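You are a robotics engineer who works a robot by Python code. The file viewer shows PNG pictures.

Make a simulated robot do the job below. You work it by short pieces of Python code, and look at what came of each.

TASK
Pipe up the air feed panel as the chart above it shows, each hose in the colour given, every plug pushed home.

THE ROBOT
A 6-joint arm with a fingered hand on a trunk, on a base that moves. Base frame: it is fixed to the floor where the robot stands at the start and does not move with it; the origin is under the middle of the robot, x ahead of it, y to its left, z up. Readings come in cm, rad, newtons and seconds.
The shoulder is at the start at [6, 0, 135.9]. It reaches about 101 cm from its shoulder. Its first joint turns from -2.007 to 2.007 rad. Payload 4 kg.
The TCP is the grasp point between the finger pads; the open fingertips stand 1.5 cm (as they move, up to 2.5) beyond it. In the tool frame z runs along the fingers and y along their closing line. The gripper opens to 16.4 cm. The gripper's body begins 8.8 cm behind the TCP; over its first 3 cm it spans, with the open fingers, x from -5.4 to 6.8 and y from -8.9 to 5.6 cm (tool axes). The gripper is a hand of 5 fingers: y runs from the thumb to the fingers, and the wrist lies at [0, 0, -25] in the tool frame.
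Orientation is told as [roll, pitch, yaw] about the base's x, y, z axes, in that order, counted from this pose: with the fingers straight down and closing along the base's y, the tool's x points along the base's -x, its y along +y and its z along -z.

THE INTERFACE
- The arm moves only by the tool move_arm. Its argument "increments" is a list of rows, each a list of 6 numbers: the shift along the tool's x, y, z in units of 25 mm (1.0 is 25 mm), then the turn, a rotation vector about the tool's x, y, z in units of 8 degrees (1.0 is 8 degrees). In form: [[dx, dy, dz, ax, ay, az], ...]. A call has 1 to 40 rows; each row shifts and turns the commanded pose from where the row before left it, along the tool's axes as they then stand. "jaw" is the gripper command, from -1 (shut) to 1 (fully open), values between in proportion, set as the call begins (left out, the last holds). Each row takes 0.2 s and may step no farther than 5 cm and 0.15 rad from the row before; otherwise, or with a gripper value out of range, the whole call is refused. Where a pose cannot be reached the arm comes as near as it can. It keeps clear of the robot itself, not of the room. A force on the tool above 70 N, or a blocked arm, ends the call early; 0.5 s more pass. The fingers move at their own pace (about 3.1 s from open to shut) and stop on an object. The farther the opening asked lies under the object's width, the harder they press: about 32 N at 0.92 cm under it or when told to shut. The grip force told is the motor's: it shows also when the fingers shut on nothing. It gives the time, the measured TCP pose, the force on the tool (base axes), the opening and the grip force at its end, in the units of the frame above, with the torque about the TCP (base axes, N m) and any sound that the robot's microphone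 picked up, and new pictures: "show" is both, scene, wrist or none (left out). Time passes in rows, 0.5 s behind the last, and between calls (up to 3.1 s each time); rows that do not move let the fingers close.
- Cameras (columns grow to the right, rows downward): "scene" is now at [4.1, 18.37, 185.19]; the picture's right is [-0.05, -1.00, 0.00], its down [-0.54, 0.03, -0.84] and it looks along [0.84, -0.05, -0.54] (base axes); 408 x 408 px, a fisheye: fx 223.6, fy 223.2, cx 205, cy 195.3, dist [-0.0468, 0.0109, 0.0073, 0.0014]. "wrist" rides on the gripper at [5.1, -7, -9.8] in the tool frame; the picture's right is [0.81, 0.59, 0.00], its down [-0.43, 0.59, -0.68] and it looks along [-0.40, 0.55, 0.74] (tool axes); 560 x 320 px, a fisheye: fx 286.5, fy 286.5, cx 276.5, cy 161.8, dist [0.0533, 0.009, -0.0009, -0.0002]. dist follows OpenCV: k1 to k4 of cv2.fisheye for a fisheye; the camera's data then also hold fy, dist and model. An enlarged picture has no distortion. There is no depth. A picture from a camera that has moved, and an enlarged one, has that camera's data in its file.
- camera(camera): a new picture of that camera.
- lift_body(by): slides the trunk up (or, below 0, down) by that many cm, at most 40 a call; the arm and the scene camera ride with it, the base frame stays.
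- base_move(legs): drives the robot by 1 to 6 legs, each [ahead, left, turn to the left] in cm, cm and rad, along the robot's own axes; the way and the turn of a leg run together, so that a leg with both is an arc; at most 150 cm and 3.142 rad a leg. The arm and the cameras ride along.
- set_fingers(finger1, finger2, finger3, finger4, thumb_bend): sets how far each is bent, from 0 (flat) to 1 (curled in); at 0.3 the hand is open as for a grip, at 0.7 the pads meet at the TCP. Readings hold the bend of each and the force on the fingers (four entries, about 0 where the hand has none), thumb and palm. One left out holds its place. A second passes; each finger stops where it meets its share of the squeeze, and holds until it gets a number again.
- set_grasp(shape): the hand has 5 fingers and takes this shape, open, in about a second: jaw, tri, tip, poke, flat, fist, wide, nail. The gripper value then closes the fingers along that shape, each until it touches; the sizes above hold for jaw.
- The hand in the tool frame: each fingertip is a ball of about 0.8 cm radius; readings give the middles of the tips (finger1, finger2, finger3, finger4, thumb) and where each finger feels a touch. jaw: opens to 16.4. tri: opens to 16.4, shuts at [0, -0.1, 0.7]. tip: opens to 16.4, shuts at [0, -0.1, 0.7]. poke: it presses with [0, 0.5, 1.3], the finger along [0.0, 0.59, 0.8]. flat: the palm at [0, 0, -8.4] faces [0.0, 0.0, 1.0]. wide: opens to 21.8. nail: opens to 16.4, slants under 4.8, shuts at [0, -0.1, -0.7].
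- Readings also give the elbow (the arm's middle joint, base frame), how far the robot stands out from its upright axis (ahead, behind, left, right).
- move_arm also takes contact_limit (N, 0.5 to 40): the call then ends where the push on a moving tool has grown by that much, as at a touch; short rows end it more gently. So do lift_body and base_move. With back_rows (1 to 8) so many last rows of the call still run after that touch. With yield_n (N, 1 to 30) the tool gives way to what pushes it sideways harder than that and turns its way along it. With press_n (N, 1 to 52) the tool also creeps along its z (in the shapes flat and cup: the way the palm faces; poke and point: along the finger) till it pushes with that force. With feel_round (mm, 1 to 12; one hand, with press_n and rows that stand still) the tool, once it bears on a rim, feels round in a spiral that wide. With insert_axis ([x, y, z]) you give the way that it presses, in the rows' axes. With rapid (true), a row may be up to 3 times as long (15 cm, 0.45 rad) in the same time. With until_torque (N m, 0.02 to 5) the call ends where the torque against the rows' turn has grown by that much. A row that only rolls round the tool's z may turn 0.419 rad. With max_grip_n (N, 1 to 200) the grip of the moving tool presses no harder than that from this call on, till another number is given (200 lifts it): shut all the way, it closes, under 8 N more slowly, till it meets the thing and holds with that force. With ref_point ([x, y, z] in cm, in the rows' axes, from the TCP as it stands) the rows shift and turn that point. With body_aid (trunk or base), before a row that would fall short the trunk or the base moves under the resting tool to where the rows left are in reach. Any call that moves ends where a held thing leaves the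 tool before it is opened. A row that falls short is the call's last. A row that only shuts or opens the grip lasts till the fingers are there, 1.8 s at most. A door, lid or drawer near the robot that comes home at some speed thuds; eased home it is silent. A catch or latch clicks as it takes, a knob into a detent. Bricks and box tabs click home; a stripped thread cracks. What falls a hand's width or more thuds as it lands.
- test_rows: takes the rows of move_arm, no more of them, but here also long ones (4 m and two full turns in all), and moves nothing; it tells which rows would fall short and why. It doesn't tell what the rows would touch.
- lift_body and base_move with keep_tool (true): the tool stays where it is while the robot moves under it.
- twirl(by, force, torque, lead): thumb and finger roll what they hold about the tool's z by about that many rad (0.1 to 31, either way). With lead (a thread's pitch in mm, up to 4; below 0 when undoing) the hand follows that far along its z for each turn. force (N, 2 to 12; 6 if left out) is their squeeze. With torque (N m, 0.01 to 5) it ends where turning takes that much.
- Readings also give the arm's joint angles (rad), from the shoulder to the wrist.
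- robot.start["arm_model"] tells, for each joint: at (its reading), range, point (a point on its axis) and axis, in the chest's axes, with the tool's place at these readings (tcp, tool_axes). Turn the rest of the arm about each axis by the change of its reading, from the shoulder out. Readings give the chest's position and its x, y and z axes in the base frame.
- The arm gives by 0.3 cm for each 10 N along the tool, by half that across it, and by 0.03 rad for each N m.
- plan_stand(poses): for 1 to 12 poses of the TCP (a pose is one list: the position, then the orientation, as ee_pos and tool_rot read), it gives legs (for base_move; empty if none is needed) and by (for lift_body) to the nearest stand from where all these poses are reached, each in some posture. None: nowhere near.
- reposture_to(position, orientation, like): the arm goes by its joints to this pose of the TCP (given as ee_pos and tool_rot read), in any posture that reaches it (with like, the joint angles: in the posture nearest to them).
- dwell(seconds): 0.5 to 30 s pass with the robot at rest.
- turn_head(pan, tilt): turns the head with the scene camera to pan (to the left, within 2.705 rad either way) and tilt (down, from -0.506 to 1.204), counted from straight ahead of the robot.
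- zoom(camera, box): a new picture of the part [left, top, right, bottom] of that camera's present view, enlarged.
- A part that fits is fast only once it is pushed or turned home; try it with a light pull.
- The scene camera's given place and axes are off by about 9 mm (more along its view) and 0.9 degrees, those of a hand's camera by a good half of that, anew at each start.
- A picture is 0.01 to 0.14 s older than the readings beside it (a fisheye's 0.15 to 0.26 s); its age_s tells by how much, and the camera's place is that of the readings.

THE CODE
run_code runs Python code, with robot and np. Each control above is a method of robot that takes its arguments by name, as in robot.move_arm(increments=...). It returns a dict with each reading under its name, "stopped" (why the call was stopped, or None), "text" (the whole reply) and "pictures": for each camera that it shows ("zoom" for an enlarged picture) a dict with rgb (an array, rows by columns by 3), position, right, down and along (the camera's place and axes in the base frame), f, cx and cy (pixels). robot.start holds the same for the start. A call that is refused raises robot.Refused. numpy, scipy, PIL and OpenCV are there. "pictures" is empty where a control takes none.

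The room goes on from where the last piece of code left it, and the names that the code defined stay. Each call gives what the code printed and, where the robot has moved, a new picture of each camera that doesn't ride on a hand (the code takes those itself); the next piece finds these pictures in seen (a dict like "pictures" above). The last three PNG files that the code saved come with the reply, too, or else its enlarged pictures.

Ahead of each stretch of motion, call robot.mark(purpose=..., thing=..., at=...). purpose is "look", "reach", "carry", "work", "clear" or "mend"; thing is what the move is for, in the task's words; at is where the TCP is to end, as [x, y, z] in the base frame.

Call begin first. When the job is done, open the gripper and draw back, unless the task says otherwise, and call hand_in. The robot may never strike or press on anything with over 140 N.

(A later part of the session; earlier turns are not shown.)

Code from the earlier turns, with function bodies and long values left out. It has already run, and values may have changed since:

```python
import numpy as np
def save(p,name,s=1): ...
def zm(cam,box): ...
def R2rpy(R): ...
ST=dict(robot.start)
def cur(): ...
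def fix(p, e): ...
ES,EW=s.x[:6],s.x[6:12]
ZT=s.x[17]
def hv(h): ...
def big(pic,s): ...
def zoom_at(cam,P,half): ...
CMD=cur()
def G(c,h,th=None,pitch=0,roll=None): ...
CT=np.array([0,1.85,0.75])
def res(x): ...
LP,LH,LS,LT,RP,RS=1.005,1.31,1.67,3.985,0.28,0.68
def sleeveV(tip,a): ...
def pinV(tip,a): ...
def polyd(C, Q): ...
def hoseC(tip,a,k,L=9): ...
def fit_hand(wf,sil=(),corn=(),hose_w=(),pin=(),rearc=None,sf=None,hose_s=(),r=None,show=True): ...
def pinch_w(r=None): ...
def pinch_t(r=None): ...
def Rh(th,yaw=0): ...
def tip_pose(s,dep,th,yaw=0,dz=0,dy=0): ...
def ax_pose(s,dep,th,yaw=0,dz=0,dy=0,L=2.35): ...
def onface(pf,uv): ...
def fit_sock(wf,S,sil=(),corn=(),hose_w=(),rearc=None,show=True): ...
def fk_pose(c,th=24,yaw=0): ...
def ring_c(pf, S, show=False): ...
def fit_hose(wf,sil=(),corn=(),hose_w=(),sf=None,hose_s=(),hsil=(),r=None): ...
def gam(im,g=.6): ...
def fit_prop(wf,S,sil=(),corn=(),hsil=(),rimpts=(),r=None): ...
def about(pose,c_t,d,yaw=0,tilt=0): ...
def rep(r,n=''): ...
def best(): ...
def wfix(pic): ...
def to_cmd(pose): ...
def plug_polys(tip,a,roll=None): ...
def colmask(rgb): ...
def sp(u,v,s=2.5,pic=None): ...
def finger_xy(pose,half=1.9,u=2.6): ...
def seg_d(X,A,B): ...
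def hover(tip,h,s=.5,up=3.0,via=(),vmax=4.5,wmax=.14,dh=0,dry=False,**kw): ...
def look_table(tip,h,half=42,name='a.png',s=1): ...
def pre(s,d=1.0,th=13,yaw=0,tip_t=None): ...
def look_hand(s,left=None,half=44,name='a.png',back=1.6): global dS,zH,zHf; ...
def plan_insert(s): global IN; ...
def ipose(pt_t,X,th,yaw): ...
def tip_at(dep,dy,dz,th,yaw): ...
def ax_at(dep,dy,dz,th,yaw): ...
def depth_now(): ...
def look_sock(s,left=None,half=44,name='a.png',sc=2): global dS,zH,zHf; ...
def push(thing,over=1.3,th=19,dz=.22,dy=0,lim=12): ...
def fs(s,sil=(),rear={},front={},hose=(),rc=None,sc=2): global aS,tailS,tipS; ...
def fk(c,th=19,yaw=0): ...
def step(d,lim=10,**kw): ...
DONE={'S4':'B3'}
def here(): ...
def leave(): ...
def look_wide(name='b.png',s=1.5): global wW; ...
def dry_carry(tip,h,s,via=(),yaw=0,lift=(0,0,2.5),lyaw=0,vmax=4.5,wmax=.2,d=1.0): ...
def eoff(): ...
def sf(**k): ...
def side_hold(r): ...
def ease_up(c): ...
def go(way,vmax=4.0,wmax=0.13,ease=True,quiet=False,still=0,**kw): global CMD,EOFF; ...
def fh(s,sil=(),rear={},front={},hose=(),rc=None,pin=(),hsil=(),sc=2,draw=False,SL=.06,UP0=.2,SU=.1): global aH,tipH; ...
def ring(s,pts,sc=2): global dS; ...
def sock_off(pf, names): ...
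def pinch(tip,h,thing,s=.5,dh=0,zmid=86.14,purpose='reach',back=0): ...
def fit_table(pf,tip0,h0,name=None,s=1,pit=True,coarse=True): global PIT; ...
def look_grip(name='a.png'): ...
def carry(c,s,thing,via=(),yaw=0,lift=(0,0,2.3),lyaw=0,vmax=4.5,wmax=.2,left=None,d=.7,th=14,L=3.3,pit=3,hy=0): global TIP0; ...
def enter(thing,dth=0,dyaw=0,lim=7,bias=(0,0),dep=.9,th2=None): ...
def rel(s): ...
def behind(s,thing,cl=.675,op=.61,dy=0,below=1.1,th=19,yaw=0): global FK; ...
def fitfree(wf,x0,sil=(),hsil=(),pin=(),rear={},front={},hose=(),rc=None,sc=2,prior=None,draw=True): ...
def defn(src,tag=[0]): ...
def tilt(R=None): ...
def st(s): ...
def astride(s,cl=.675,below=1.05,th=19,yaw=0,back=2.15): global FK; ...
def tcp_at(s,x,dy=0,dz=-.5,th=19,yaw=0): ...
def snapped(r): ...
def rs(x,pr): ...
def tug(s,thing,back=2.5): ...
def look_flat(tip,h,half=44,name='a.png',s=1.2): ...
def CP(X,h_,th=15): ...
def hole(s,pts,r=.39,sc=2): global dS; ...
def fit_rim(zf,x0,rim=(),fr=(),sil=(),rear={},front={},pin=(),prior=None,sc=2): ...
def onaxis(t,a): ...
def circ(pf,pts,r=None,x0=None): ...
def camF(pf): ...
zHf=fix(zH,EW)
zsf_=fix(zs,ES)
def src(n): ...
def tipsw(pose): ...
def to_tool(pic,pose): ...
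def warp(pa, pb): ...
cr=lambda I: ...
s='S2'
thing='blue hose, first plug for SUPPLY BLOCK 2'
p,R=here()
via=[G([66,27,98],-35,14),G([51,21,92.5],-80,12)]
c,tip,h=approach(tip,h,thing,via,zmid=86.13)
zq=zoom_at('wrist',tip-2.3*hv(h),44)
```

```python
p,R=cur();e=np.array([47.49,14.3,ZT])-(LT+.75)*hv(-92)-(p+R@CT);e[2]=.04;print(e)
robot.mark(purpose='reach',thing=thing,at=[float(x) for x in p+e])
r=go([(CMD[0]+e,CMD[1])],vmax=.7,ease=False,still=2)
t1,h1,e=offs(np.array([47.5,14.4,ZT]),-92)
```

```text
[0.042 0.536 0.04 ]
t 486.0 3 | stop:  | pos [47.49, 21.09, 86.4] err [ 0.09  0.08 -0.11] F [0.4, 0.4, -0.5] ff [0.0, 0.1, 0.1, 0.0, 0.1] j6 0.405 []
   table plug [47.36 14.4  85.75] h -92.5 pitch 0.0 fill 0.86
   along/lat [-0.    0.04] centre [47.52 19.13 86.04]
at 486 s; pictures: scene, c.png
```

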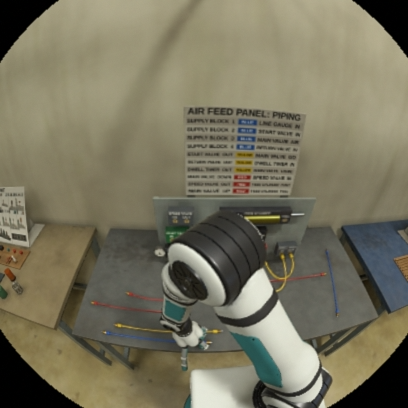

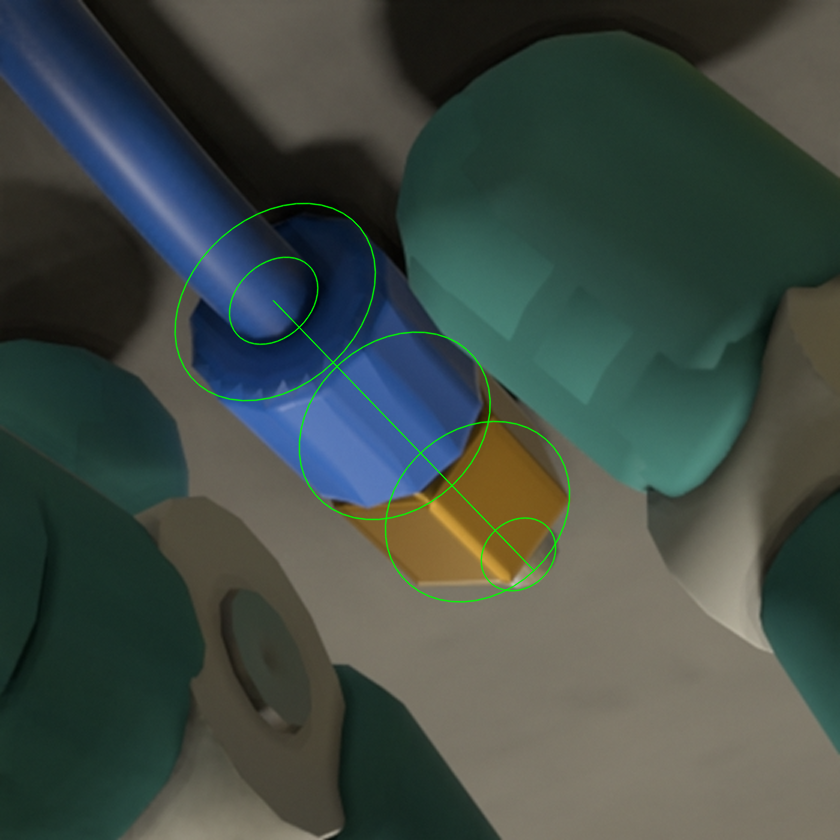

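```python
defn('''
def close2(tip,h):
    r=sf(finger2=.708,finger3=.708);T=np.array(r['fingertips'][1:3]);print('   tips',r['fingertips'][1:3],'pinch z %.2f'%pinch_w()[2])
    z=zoom_at('wrist',pinch_w()+2.3*hv(h),46);im=gam(big(z,1.2),.7);draw_plug(im,fix(z,EW),tip,hv(h),1.2);save(im,'c.png')
    return 1.5<T[0,0]-T[1,0]<2.1 and T[:,1].max()<1.1
def down2(tip,h,thing,s=-.7,dh=2,zmid=86.14,purpose='reach'):
    pose=about(pick_pose(tip-LT*hv(h),h,zmid=zmid,s=s),CT,[0,0,0],dh)
    robot.mark(purpose=purpose,thing=thing,at=[float(x) for x in pose[0]])
    r=go([to_cmd(pose)],vmax=1.5,ease=True,still=2);t1,h1,e=offs(tip,h,s);dz=pose[0][2]-(.6*cur()[0][2]+.4*(CMD[0]+eoff())[2])
    al=e@hv(h1);la=e@hv(h1+90);print('   dz %.2f'%dz)
    if al>.4 or al<-.25 or abs(la)>.4 or dz>.3 or dz<-.2 or abs((h1-h+180)%360-180)>7: print('   NOT CLOSED');return False,t1,h1
    return close2(t1,h1),t1,h1
def approach(tip,h,thing,via,purpose='reach',s=-.7,dh=2,wmax=.148,zmid=86.14,dry=False,ws=.5):
    if dry: return hover(tip,h,s=s,up=2.2,via=via,wmax=wmax,dh=dh,dry=True)
    robot.mark(purpose=purpose,thing=thing,at=[float(x) for x in pick_pose(tip-LT*hv(h),h,s=s)[0]])
    r=hover(tip,h,s=s,up=2.2,via=via,wmax=wmax,dh=dh,still=2)
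    if r['stopped']: return None,tip,h
    t1,h1=look_table(tip,h);t1,h1=look_flat(np.r_[t1[:2],ZT],h1,name='b.png');t1=t1-.25*hv(h1)+.12*hv(h1+90)
    if np.linalg.norm(t1-tip)>.9: print('views differ');return None,t1,h1
    return down2(ws*tip+(1-ws)*t1,(h+h1)/2,thing,s,dh,zmid,purpose)
''')
ok=close2(t1,h1)
if ok: lift1(s,thing,(0,0,3.1),0)
```

```text
t 487.3 fingers | stop:  | pos [47.53, 20.91, 86.74] err [ 0.13 -0.1   0.23] F [-1.3, -2.8, 10.2] ff [0.0, 0.4, 9.7, 0.0, 0.1] j6 0.421 []
   tips [[0.82, 0.96, 0.95], [-0.91, 1.14, 1.01]] pinch z 86.00
at 487 s; pictures: scene, c.png
```

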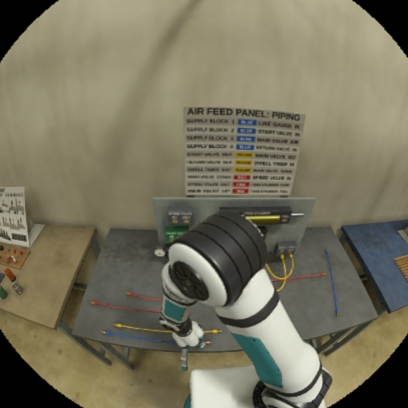

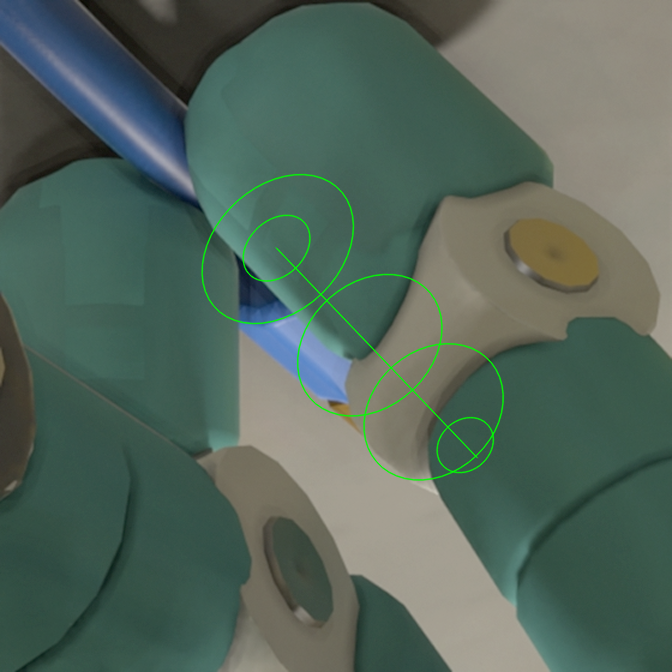

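```python
lift1(s,thing,(0,0,3.1),0)
```

```text
t 488.2 6 | stop: stopped in row 3: the held thing left the tool; the commanded pose is  | pos [47.67, 21.13, 86.91] err [0. 0. 0.] F [0.4, -0.4, -0.4] ff [0.0, 0.0, 0.0, 0.0, 0.0] j6 0.417 []
   tips [[11.18, -3.62, -1.1], [0.86, 0.29, 0.77], [-0.83, 0.46, 0.92], [-11.24, -3.64, -1.08]]
at 488 s; pictures: scene, a.png, b.png
```

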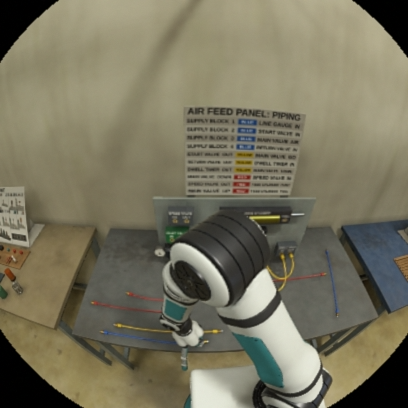

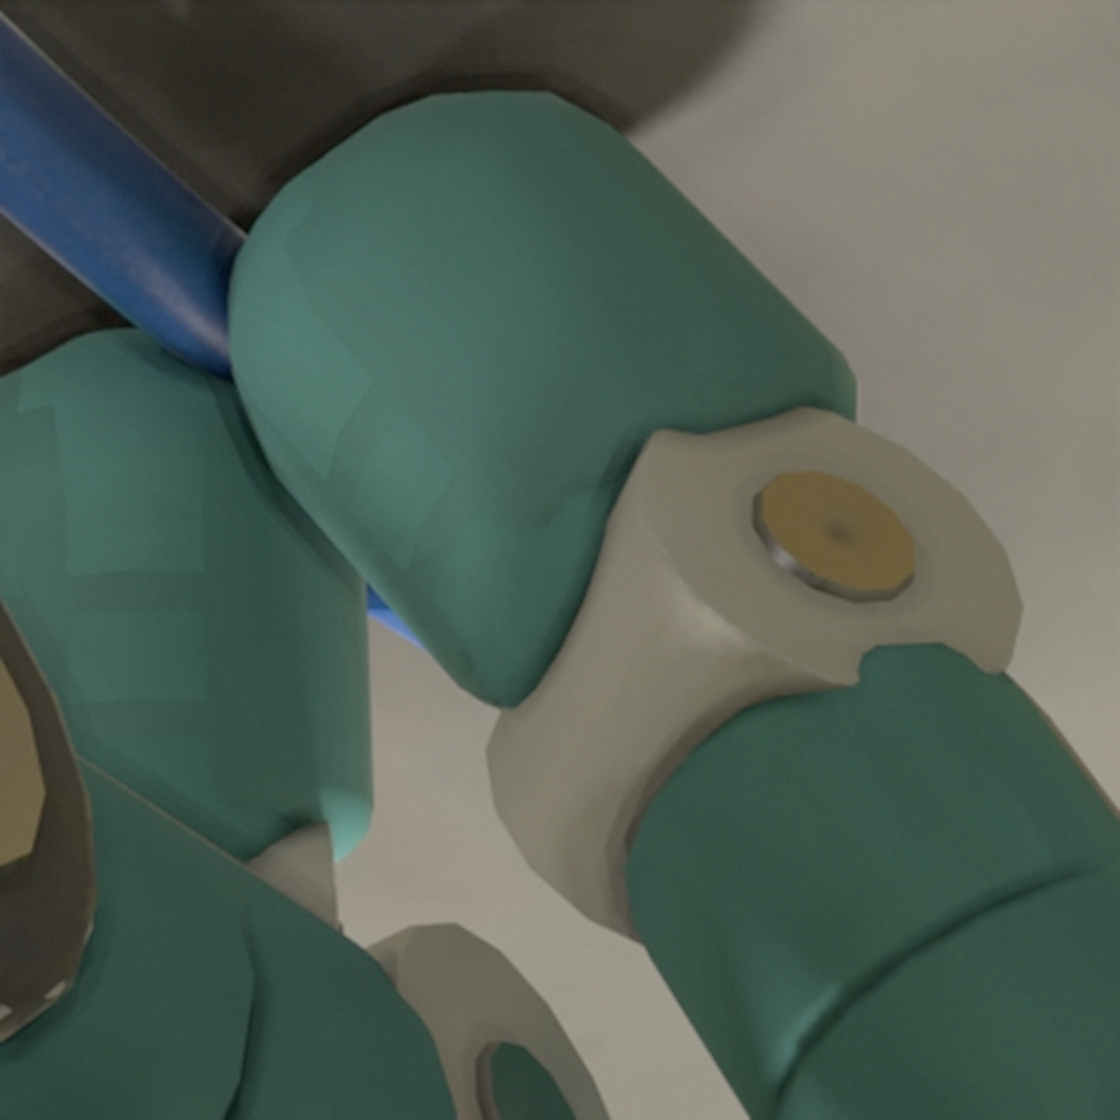

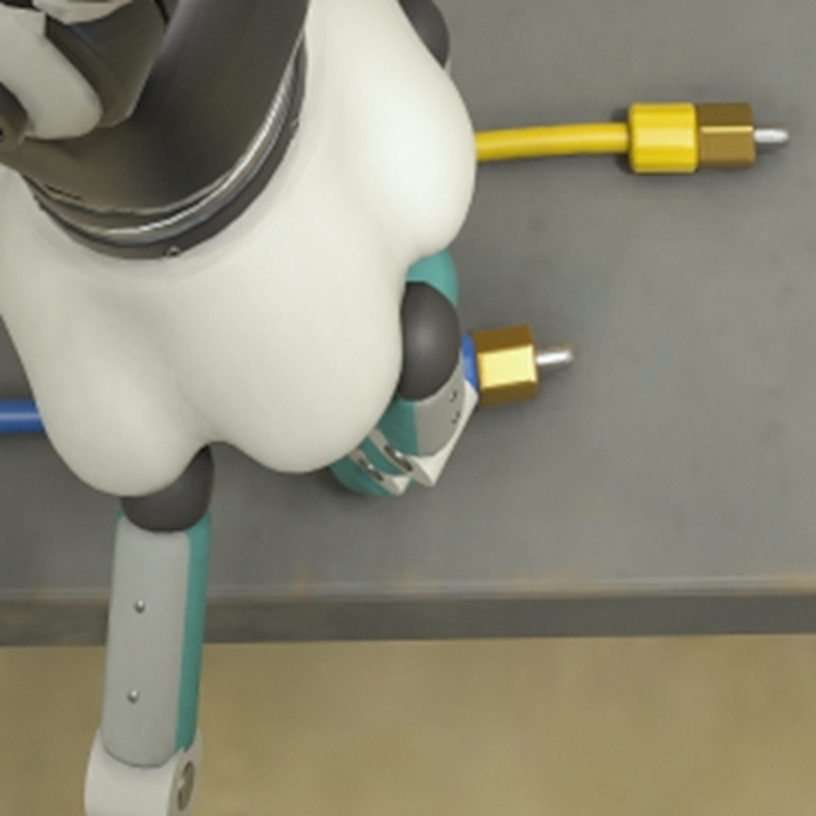

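```python
lift1(s,thing,(0,0,2.7),0)
```

```text
t 489.8 6 | stop:  | pos [47.67, 21.03, 89.52] err [ 0.   -0.1  -0.09] F [-0.5, -0.2, -0.3] ff [0.1, 0.0, 0.0, 0.0, 0.1] j6 0.471 []
   tips [[11.18, -3.62, -1.1], [0.86, 0.29, 0.77], [-0.83, 0.46, 0.92], [-11.24, -3.64, -1.08]]
at 490 s; pictures: scene, a.png, b.png
```

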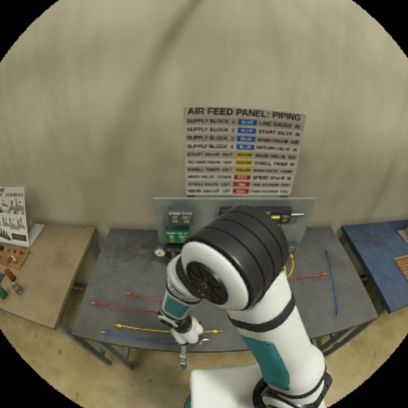

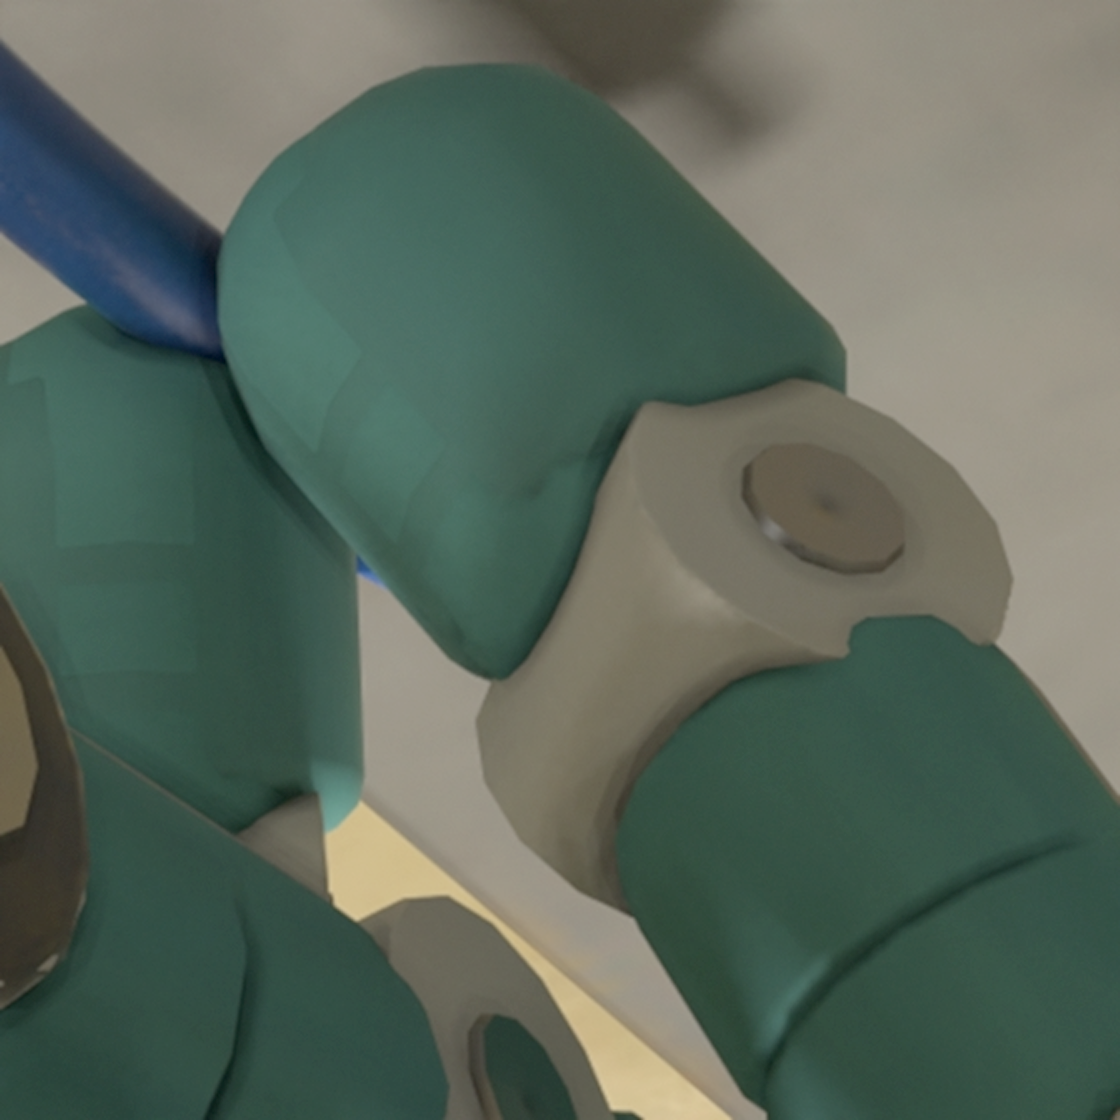

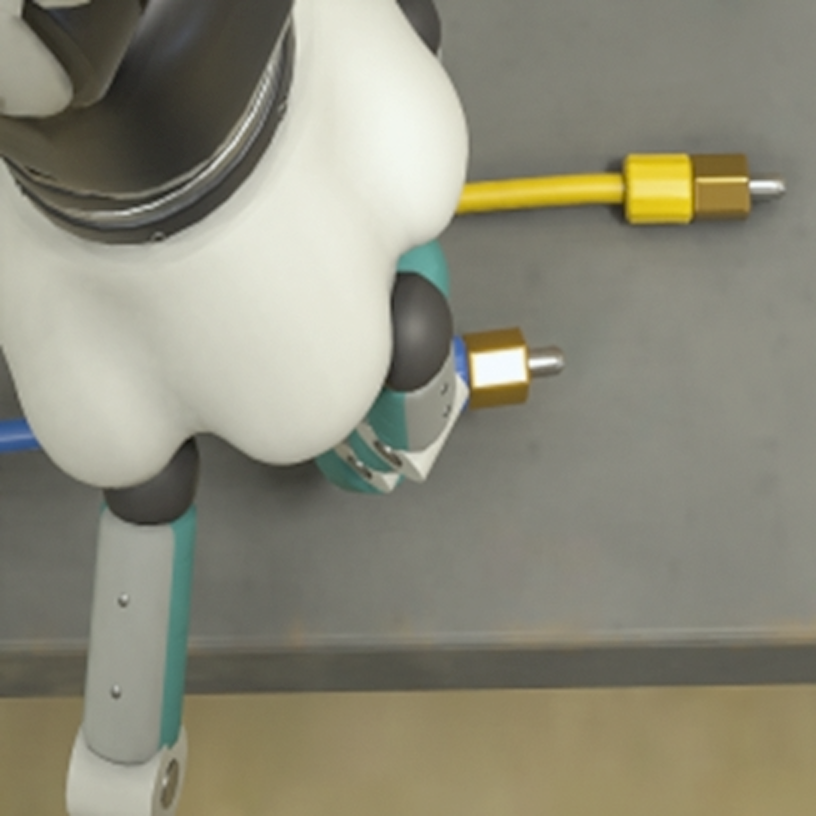

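```python
sides()
```

```text
t 491.0 fingers | stop:  | pos [47.66, 21.03, 89.52] err [-0.01 -0.1  -0.09] F [0.4, 0.2, -0.6] ff [0.1, 0.0, 0.0, 0.0, 0.0] j6 0.471 []
    [0.67, 0.68, 0.67, 0.68, 1.0] [[1.06, -0.71, 0.77], [0.8, 0.52, 0.92], [-0.68, 0.72, 1.02], [-0.93, -0.55, 0.7]] [0.0, 0.1, 0.0, 0.1, 0.1, 0.1]
at 493 s; pictures: scene, a.png, b.png
```

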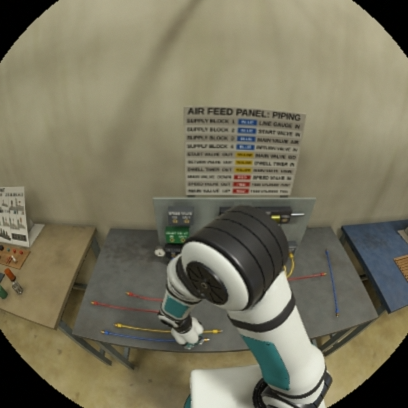

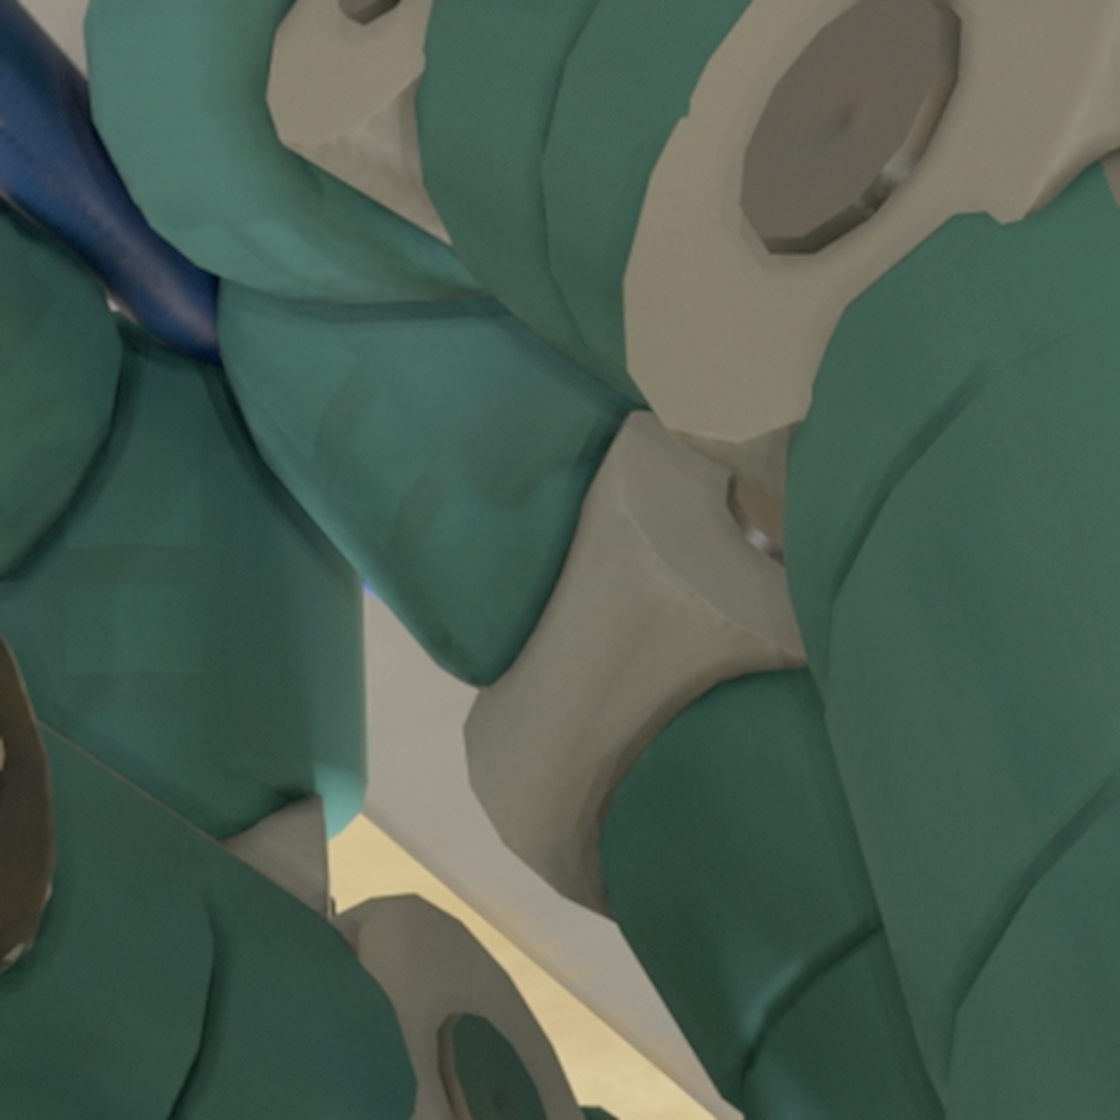

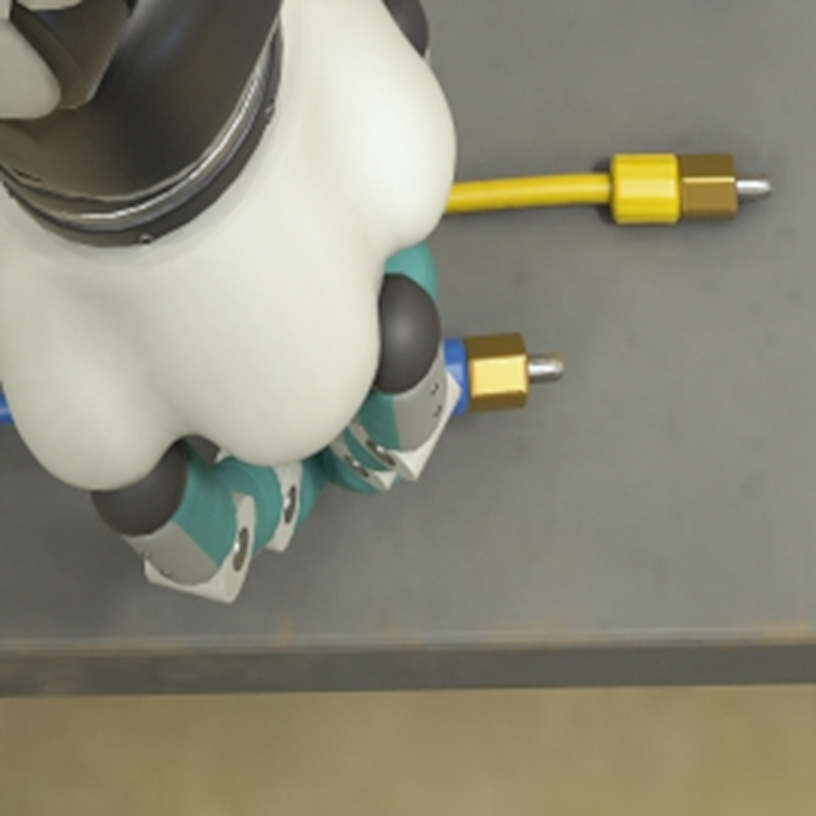

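```python
v_sc=dict(pic=zsf_,sg=.04,shift=1,pin=[(564,367),(545,355),(545,381),(533,356),(533,382)],hsil=[(470,337),(495,335),(520,334),(527,360),(527,390),(520,406),(495,408),(472,410)],sil=[(450,339),(460,414)],hose=[(5,410)])
for up in((.35,.12),(.55,.15)):
    t_,a_=wfit(dict(sil=[(366,590),(374,595)],hose=[(20,115),(85,195),(140,260),(190,315)]),[v_sc],yaw=(1,4),rp=(-20,6),UP=up,draw=True)
w=robot.camera(camera='wrist')['pictures']['wrist'];save(gam(big(w,2),.7),'a.png')
```

```text
tip [48.05 15.24 87.91] head -83.6 (in hand 3.9) pitch -7.6 L 5.05 lat 0.12 up 0.14 rms 0.88 sd [0.06 0.08 0.11 0.72 1.76] k [ 0.041 -0.084  0.002  0.     0.093  0.006  0.   ] shift [ 0.   -0.01  0.    0.  ]
   tip in tool [0.27 5.35 2.76] rel pitch -19.4 
tip [48.05 15.24 87.9 ] head -83.5 (in hand 3.9) pitch -7.8 L 5.06 lat 0.12 up 0.13 rms 0.94 sd [0.06 0.08 0.11 0.73 1.73] k [ 0.041 -0.087  0.003  0.     0.097  0.005  0.   ] shift [ 0.   -0.02  0.    0.  ]
   tip in tool [0.28 5.34 2.77] rel pitch -19.6
at 493 s; pictures: b.png, c.png, a.png
```

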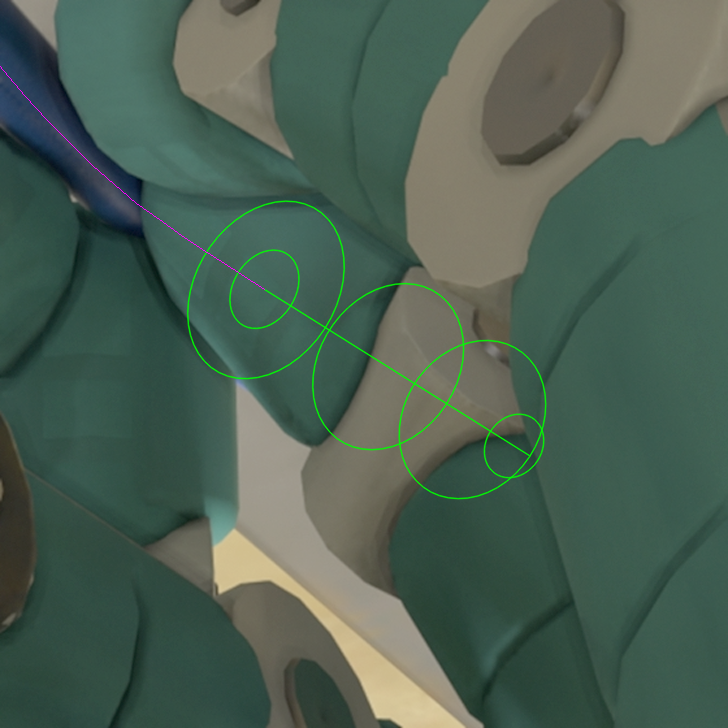

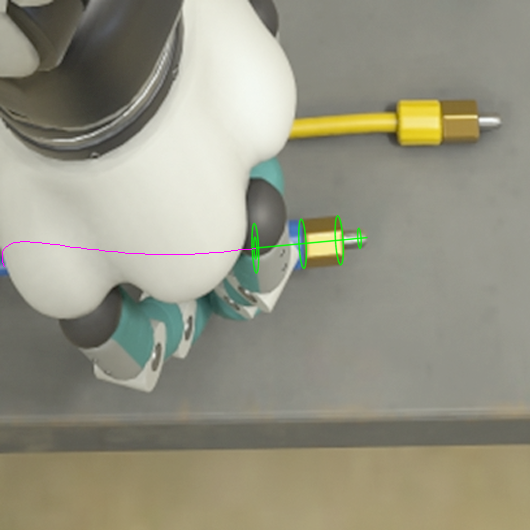

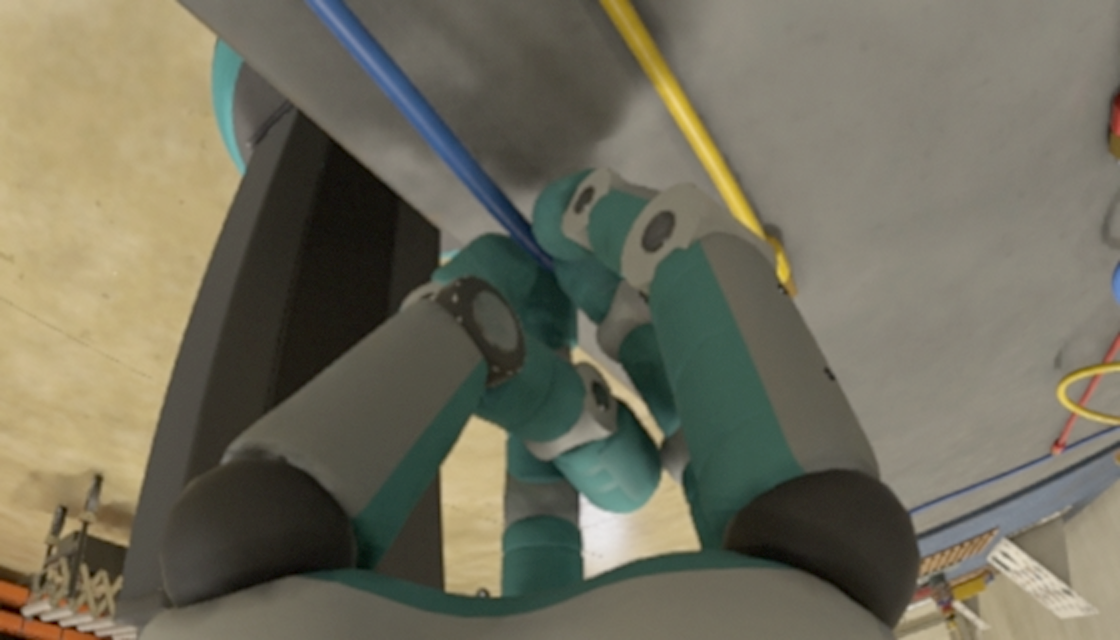

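```python
r=sf(finger1=.706,finger4=.737);print(r['fingertips'][:4]);glook()
```

```text
t 493.8 fingers | stop:  | pos [47.67, 21.03, 89.52] err [ 0.   -0.1  -0.09] F [0.3, -0.1, 0.5] ff [0.0, 0.0, 0.0, 0.0, 0.0] j6 0.471 []
[[1.09, -0.57, 0.87], [0.8, 0.5, 0.94], [-0.68, 0.72, 1.02], [-0.82, -0.55, 0.57]]
at 494 s; pictures: scene, a.png, b.png
```

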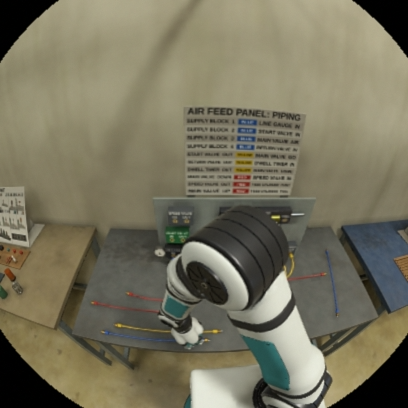

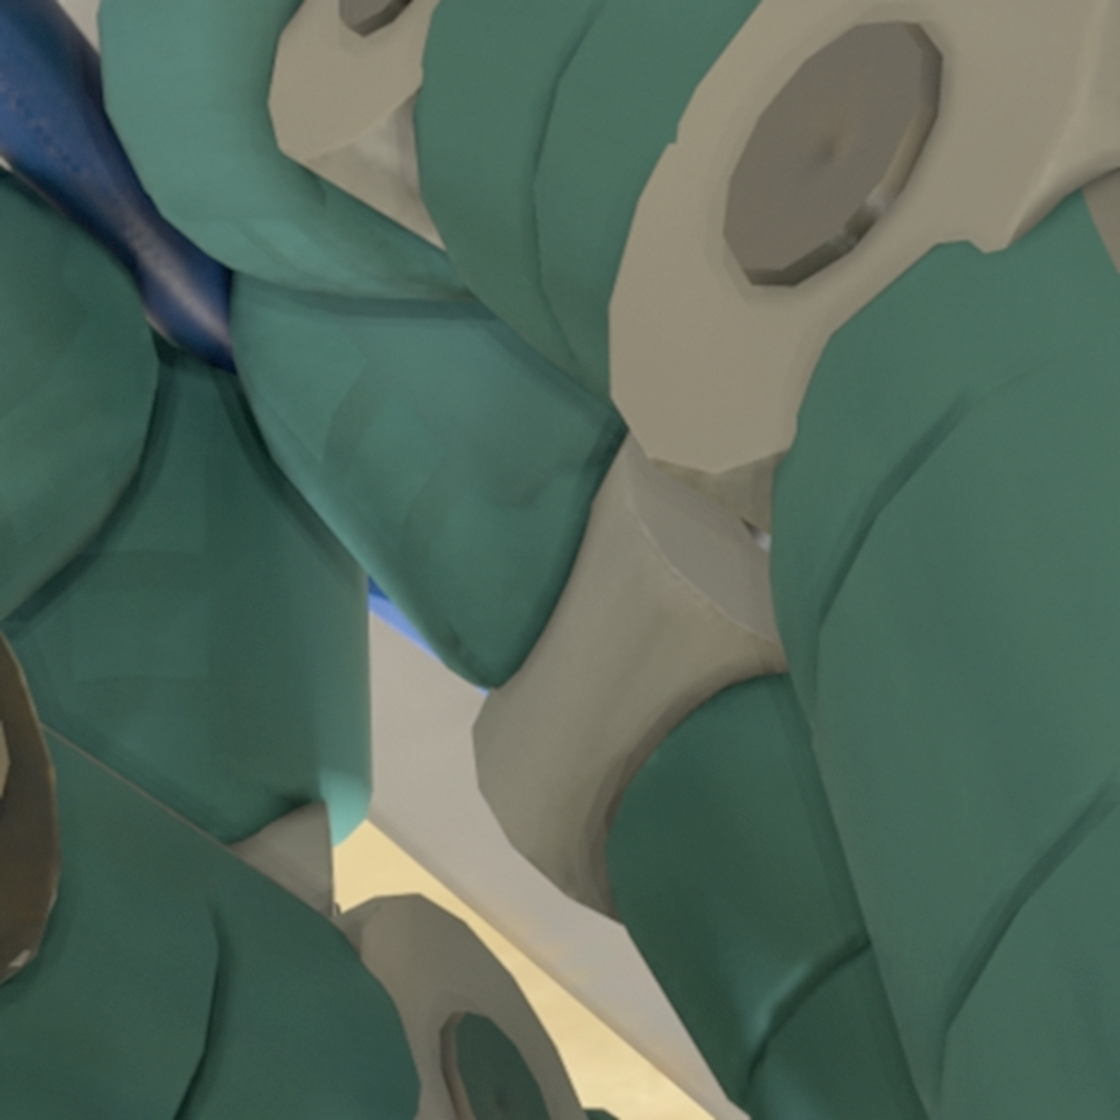

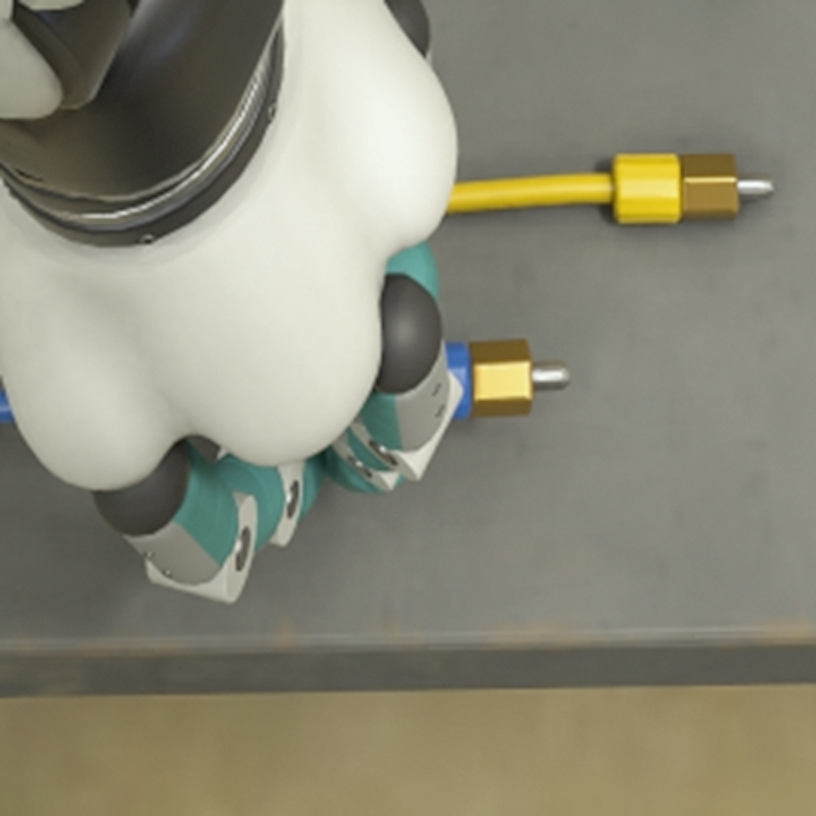

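```python
defn('''
def crop(pic,box,k=8,g=.7,name='a.png',sc=2):
    x0,y0,x1,y1=[int(b/sc) for b in box];im=cv2.resize(gam(pic['rgb'][y0:y1,x0:x1],g),None,fx=k,fy=k,interpolation=cv2.INTER_CUBIC)
    for u in range((int(box[0])//20+1)*20,int(box[2]),20):
        X=int(((u+.5)/sc-x0)*k);cv2.line(im,(X,0),(X,10),(255,255,255),1);cv2.putText(im,str(u),(X-14,24),0,.42,(255,255,255),1)
    for v in range((int(box[1])//20+1)*20,int(box[3]),20):
        Y=int(((v+.5)/sc-y0)*k);cv2.line(im,(0,Y),(10,Y),(255,255,255),1);cv2.putText(im,str(v),(12,Y+4),0,.42,(255,255,255),1)
    if name: save(im,name)
    return im
''')
v_sc=dict(pic=zsf_,sg=.04,shift=1,pin=[(570,375),(550,362),(550,389),(538,363),(538,390)],hsil=[(474,343),(498,341),(524,340),(531,370),(531,398),(524,413),(498,415),(476,417)],sil=[(452,343),(462,419)])
v_now=dict(sil=[(372,612),(405,636),(440,660),(484,691)],rim=[(372,596),(388,598)],hose=[(30,90),(95,180),(150,250),(200,315)])
t_,a_=wfit(v_now,[v_sc],yaw=(1,4),rp=(-20,6),UP=(.25,.15),draw=True);OLD=(zHf,zsf_,cur())
crop(zHf,(340,560,540,720))
```

```text
tip [47.85 15.17 88.04] head -85.9 (in hand 1.6) pitch -5.6 L 5.11 lat 0.14 up 0.17 rms 0.70 sd [0.04 0.07 0.08 0.52 1.04] k [ 0.037 -0.121 -0.003 -0.     0.02   0.001  0.   ] shift [-0.   -0.02  0.    0.  ]
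   tip in tool [0.06 5.44 2.64] rel pitch -17.4
at 494 s; pictures: b.png, c.png, a.png
```

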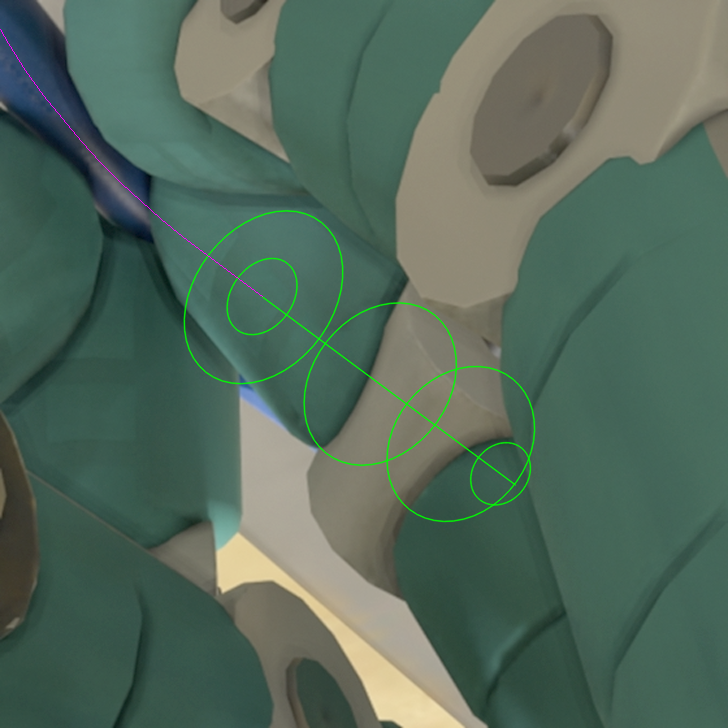

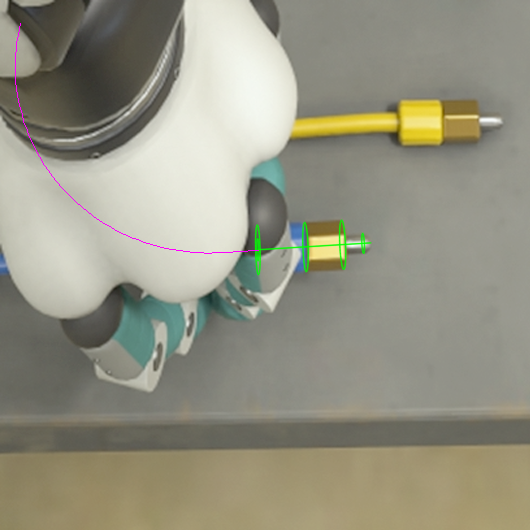

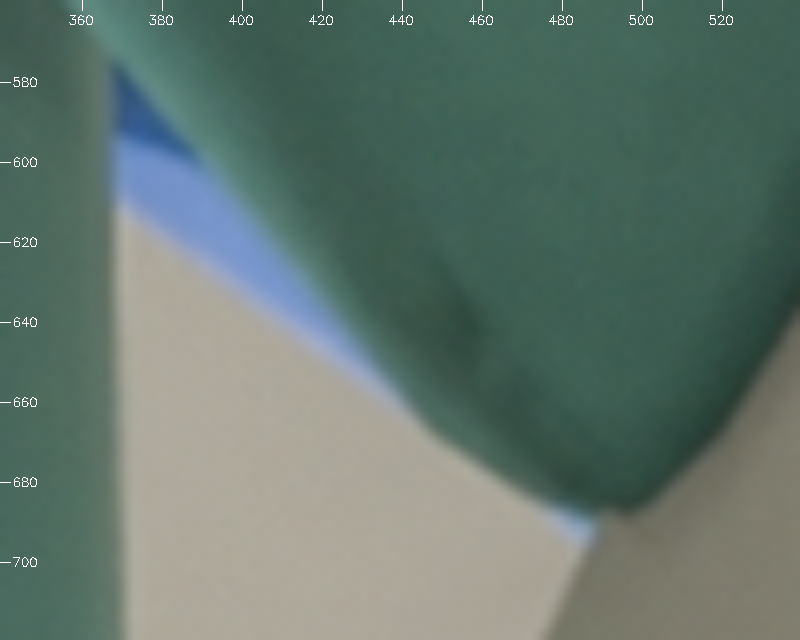

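```python
setgrip(t_,a_)
via=[to_cmd(G([51,17,94],-78,14)),to_cmd(G([62,13.5,96.5],-42,16)),to_cmd(G([73,14.3,96],-10,18))]
r=hcarry(s,thing,via,th=18.5,yaw=-1,d=.9,vmax=3.0,wmax=.11);sview(s)
zs=zm('scene',[100,255,220,355]);zsf=fix(zs,ES);save(gam(big(zs,2.5),.8),'c.png')
```

```text
18 rows th 18.5 yaw -1.0 {'table': (3.99, 'f4', 0), 'panel': (7.34, 'f2', 17), 'blocks': (3.94, 'f2', 17), 'barrel': (10.84, 'body', 17)}
t 497.9 20 | stop:  | pos [79.37, 15.53, 94.33] err [-0.03 -0.22 -0.13] F [0.0, 0.0, -0.1] ff [0.0, 0.0, 0.0, 0.0, 0.1] j6 0.36 []
   tips [[0.85, 0.6, 1.04], [-0.68, 0.72, 1.02]] touch [0, 0] bend [0.67, 0.67] rel [-6.07 -0.03 -0.13] tcp -7.02 th 18.4
   no ring
socket at [[408. 356.]]
at 498 s; pictures: scene, a.png, b.png, c.png
```

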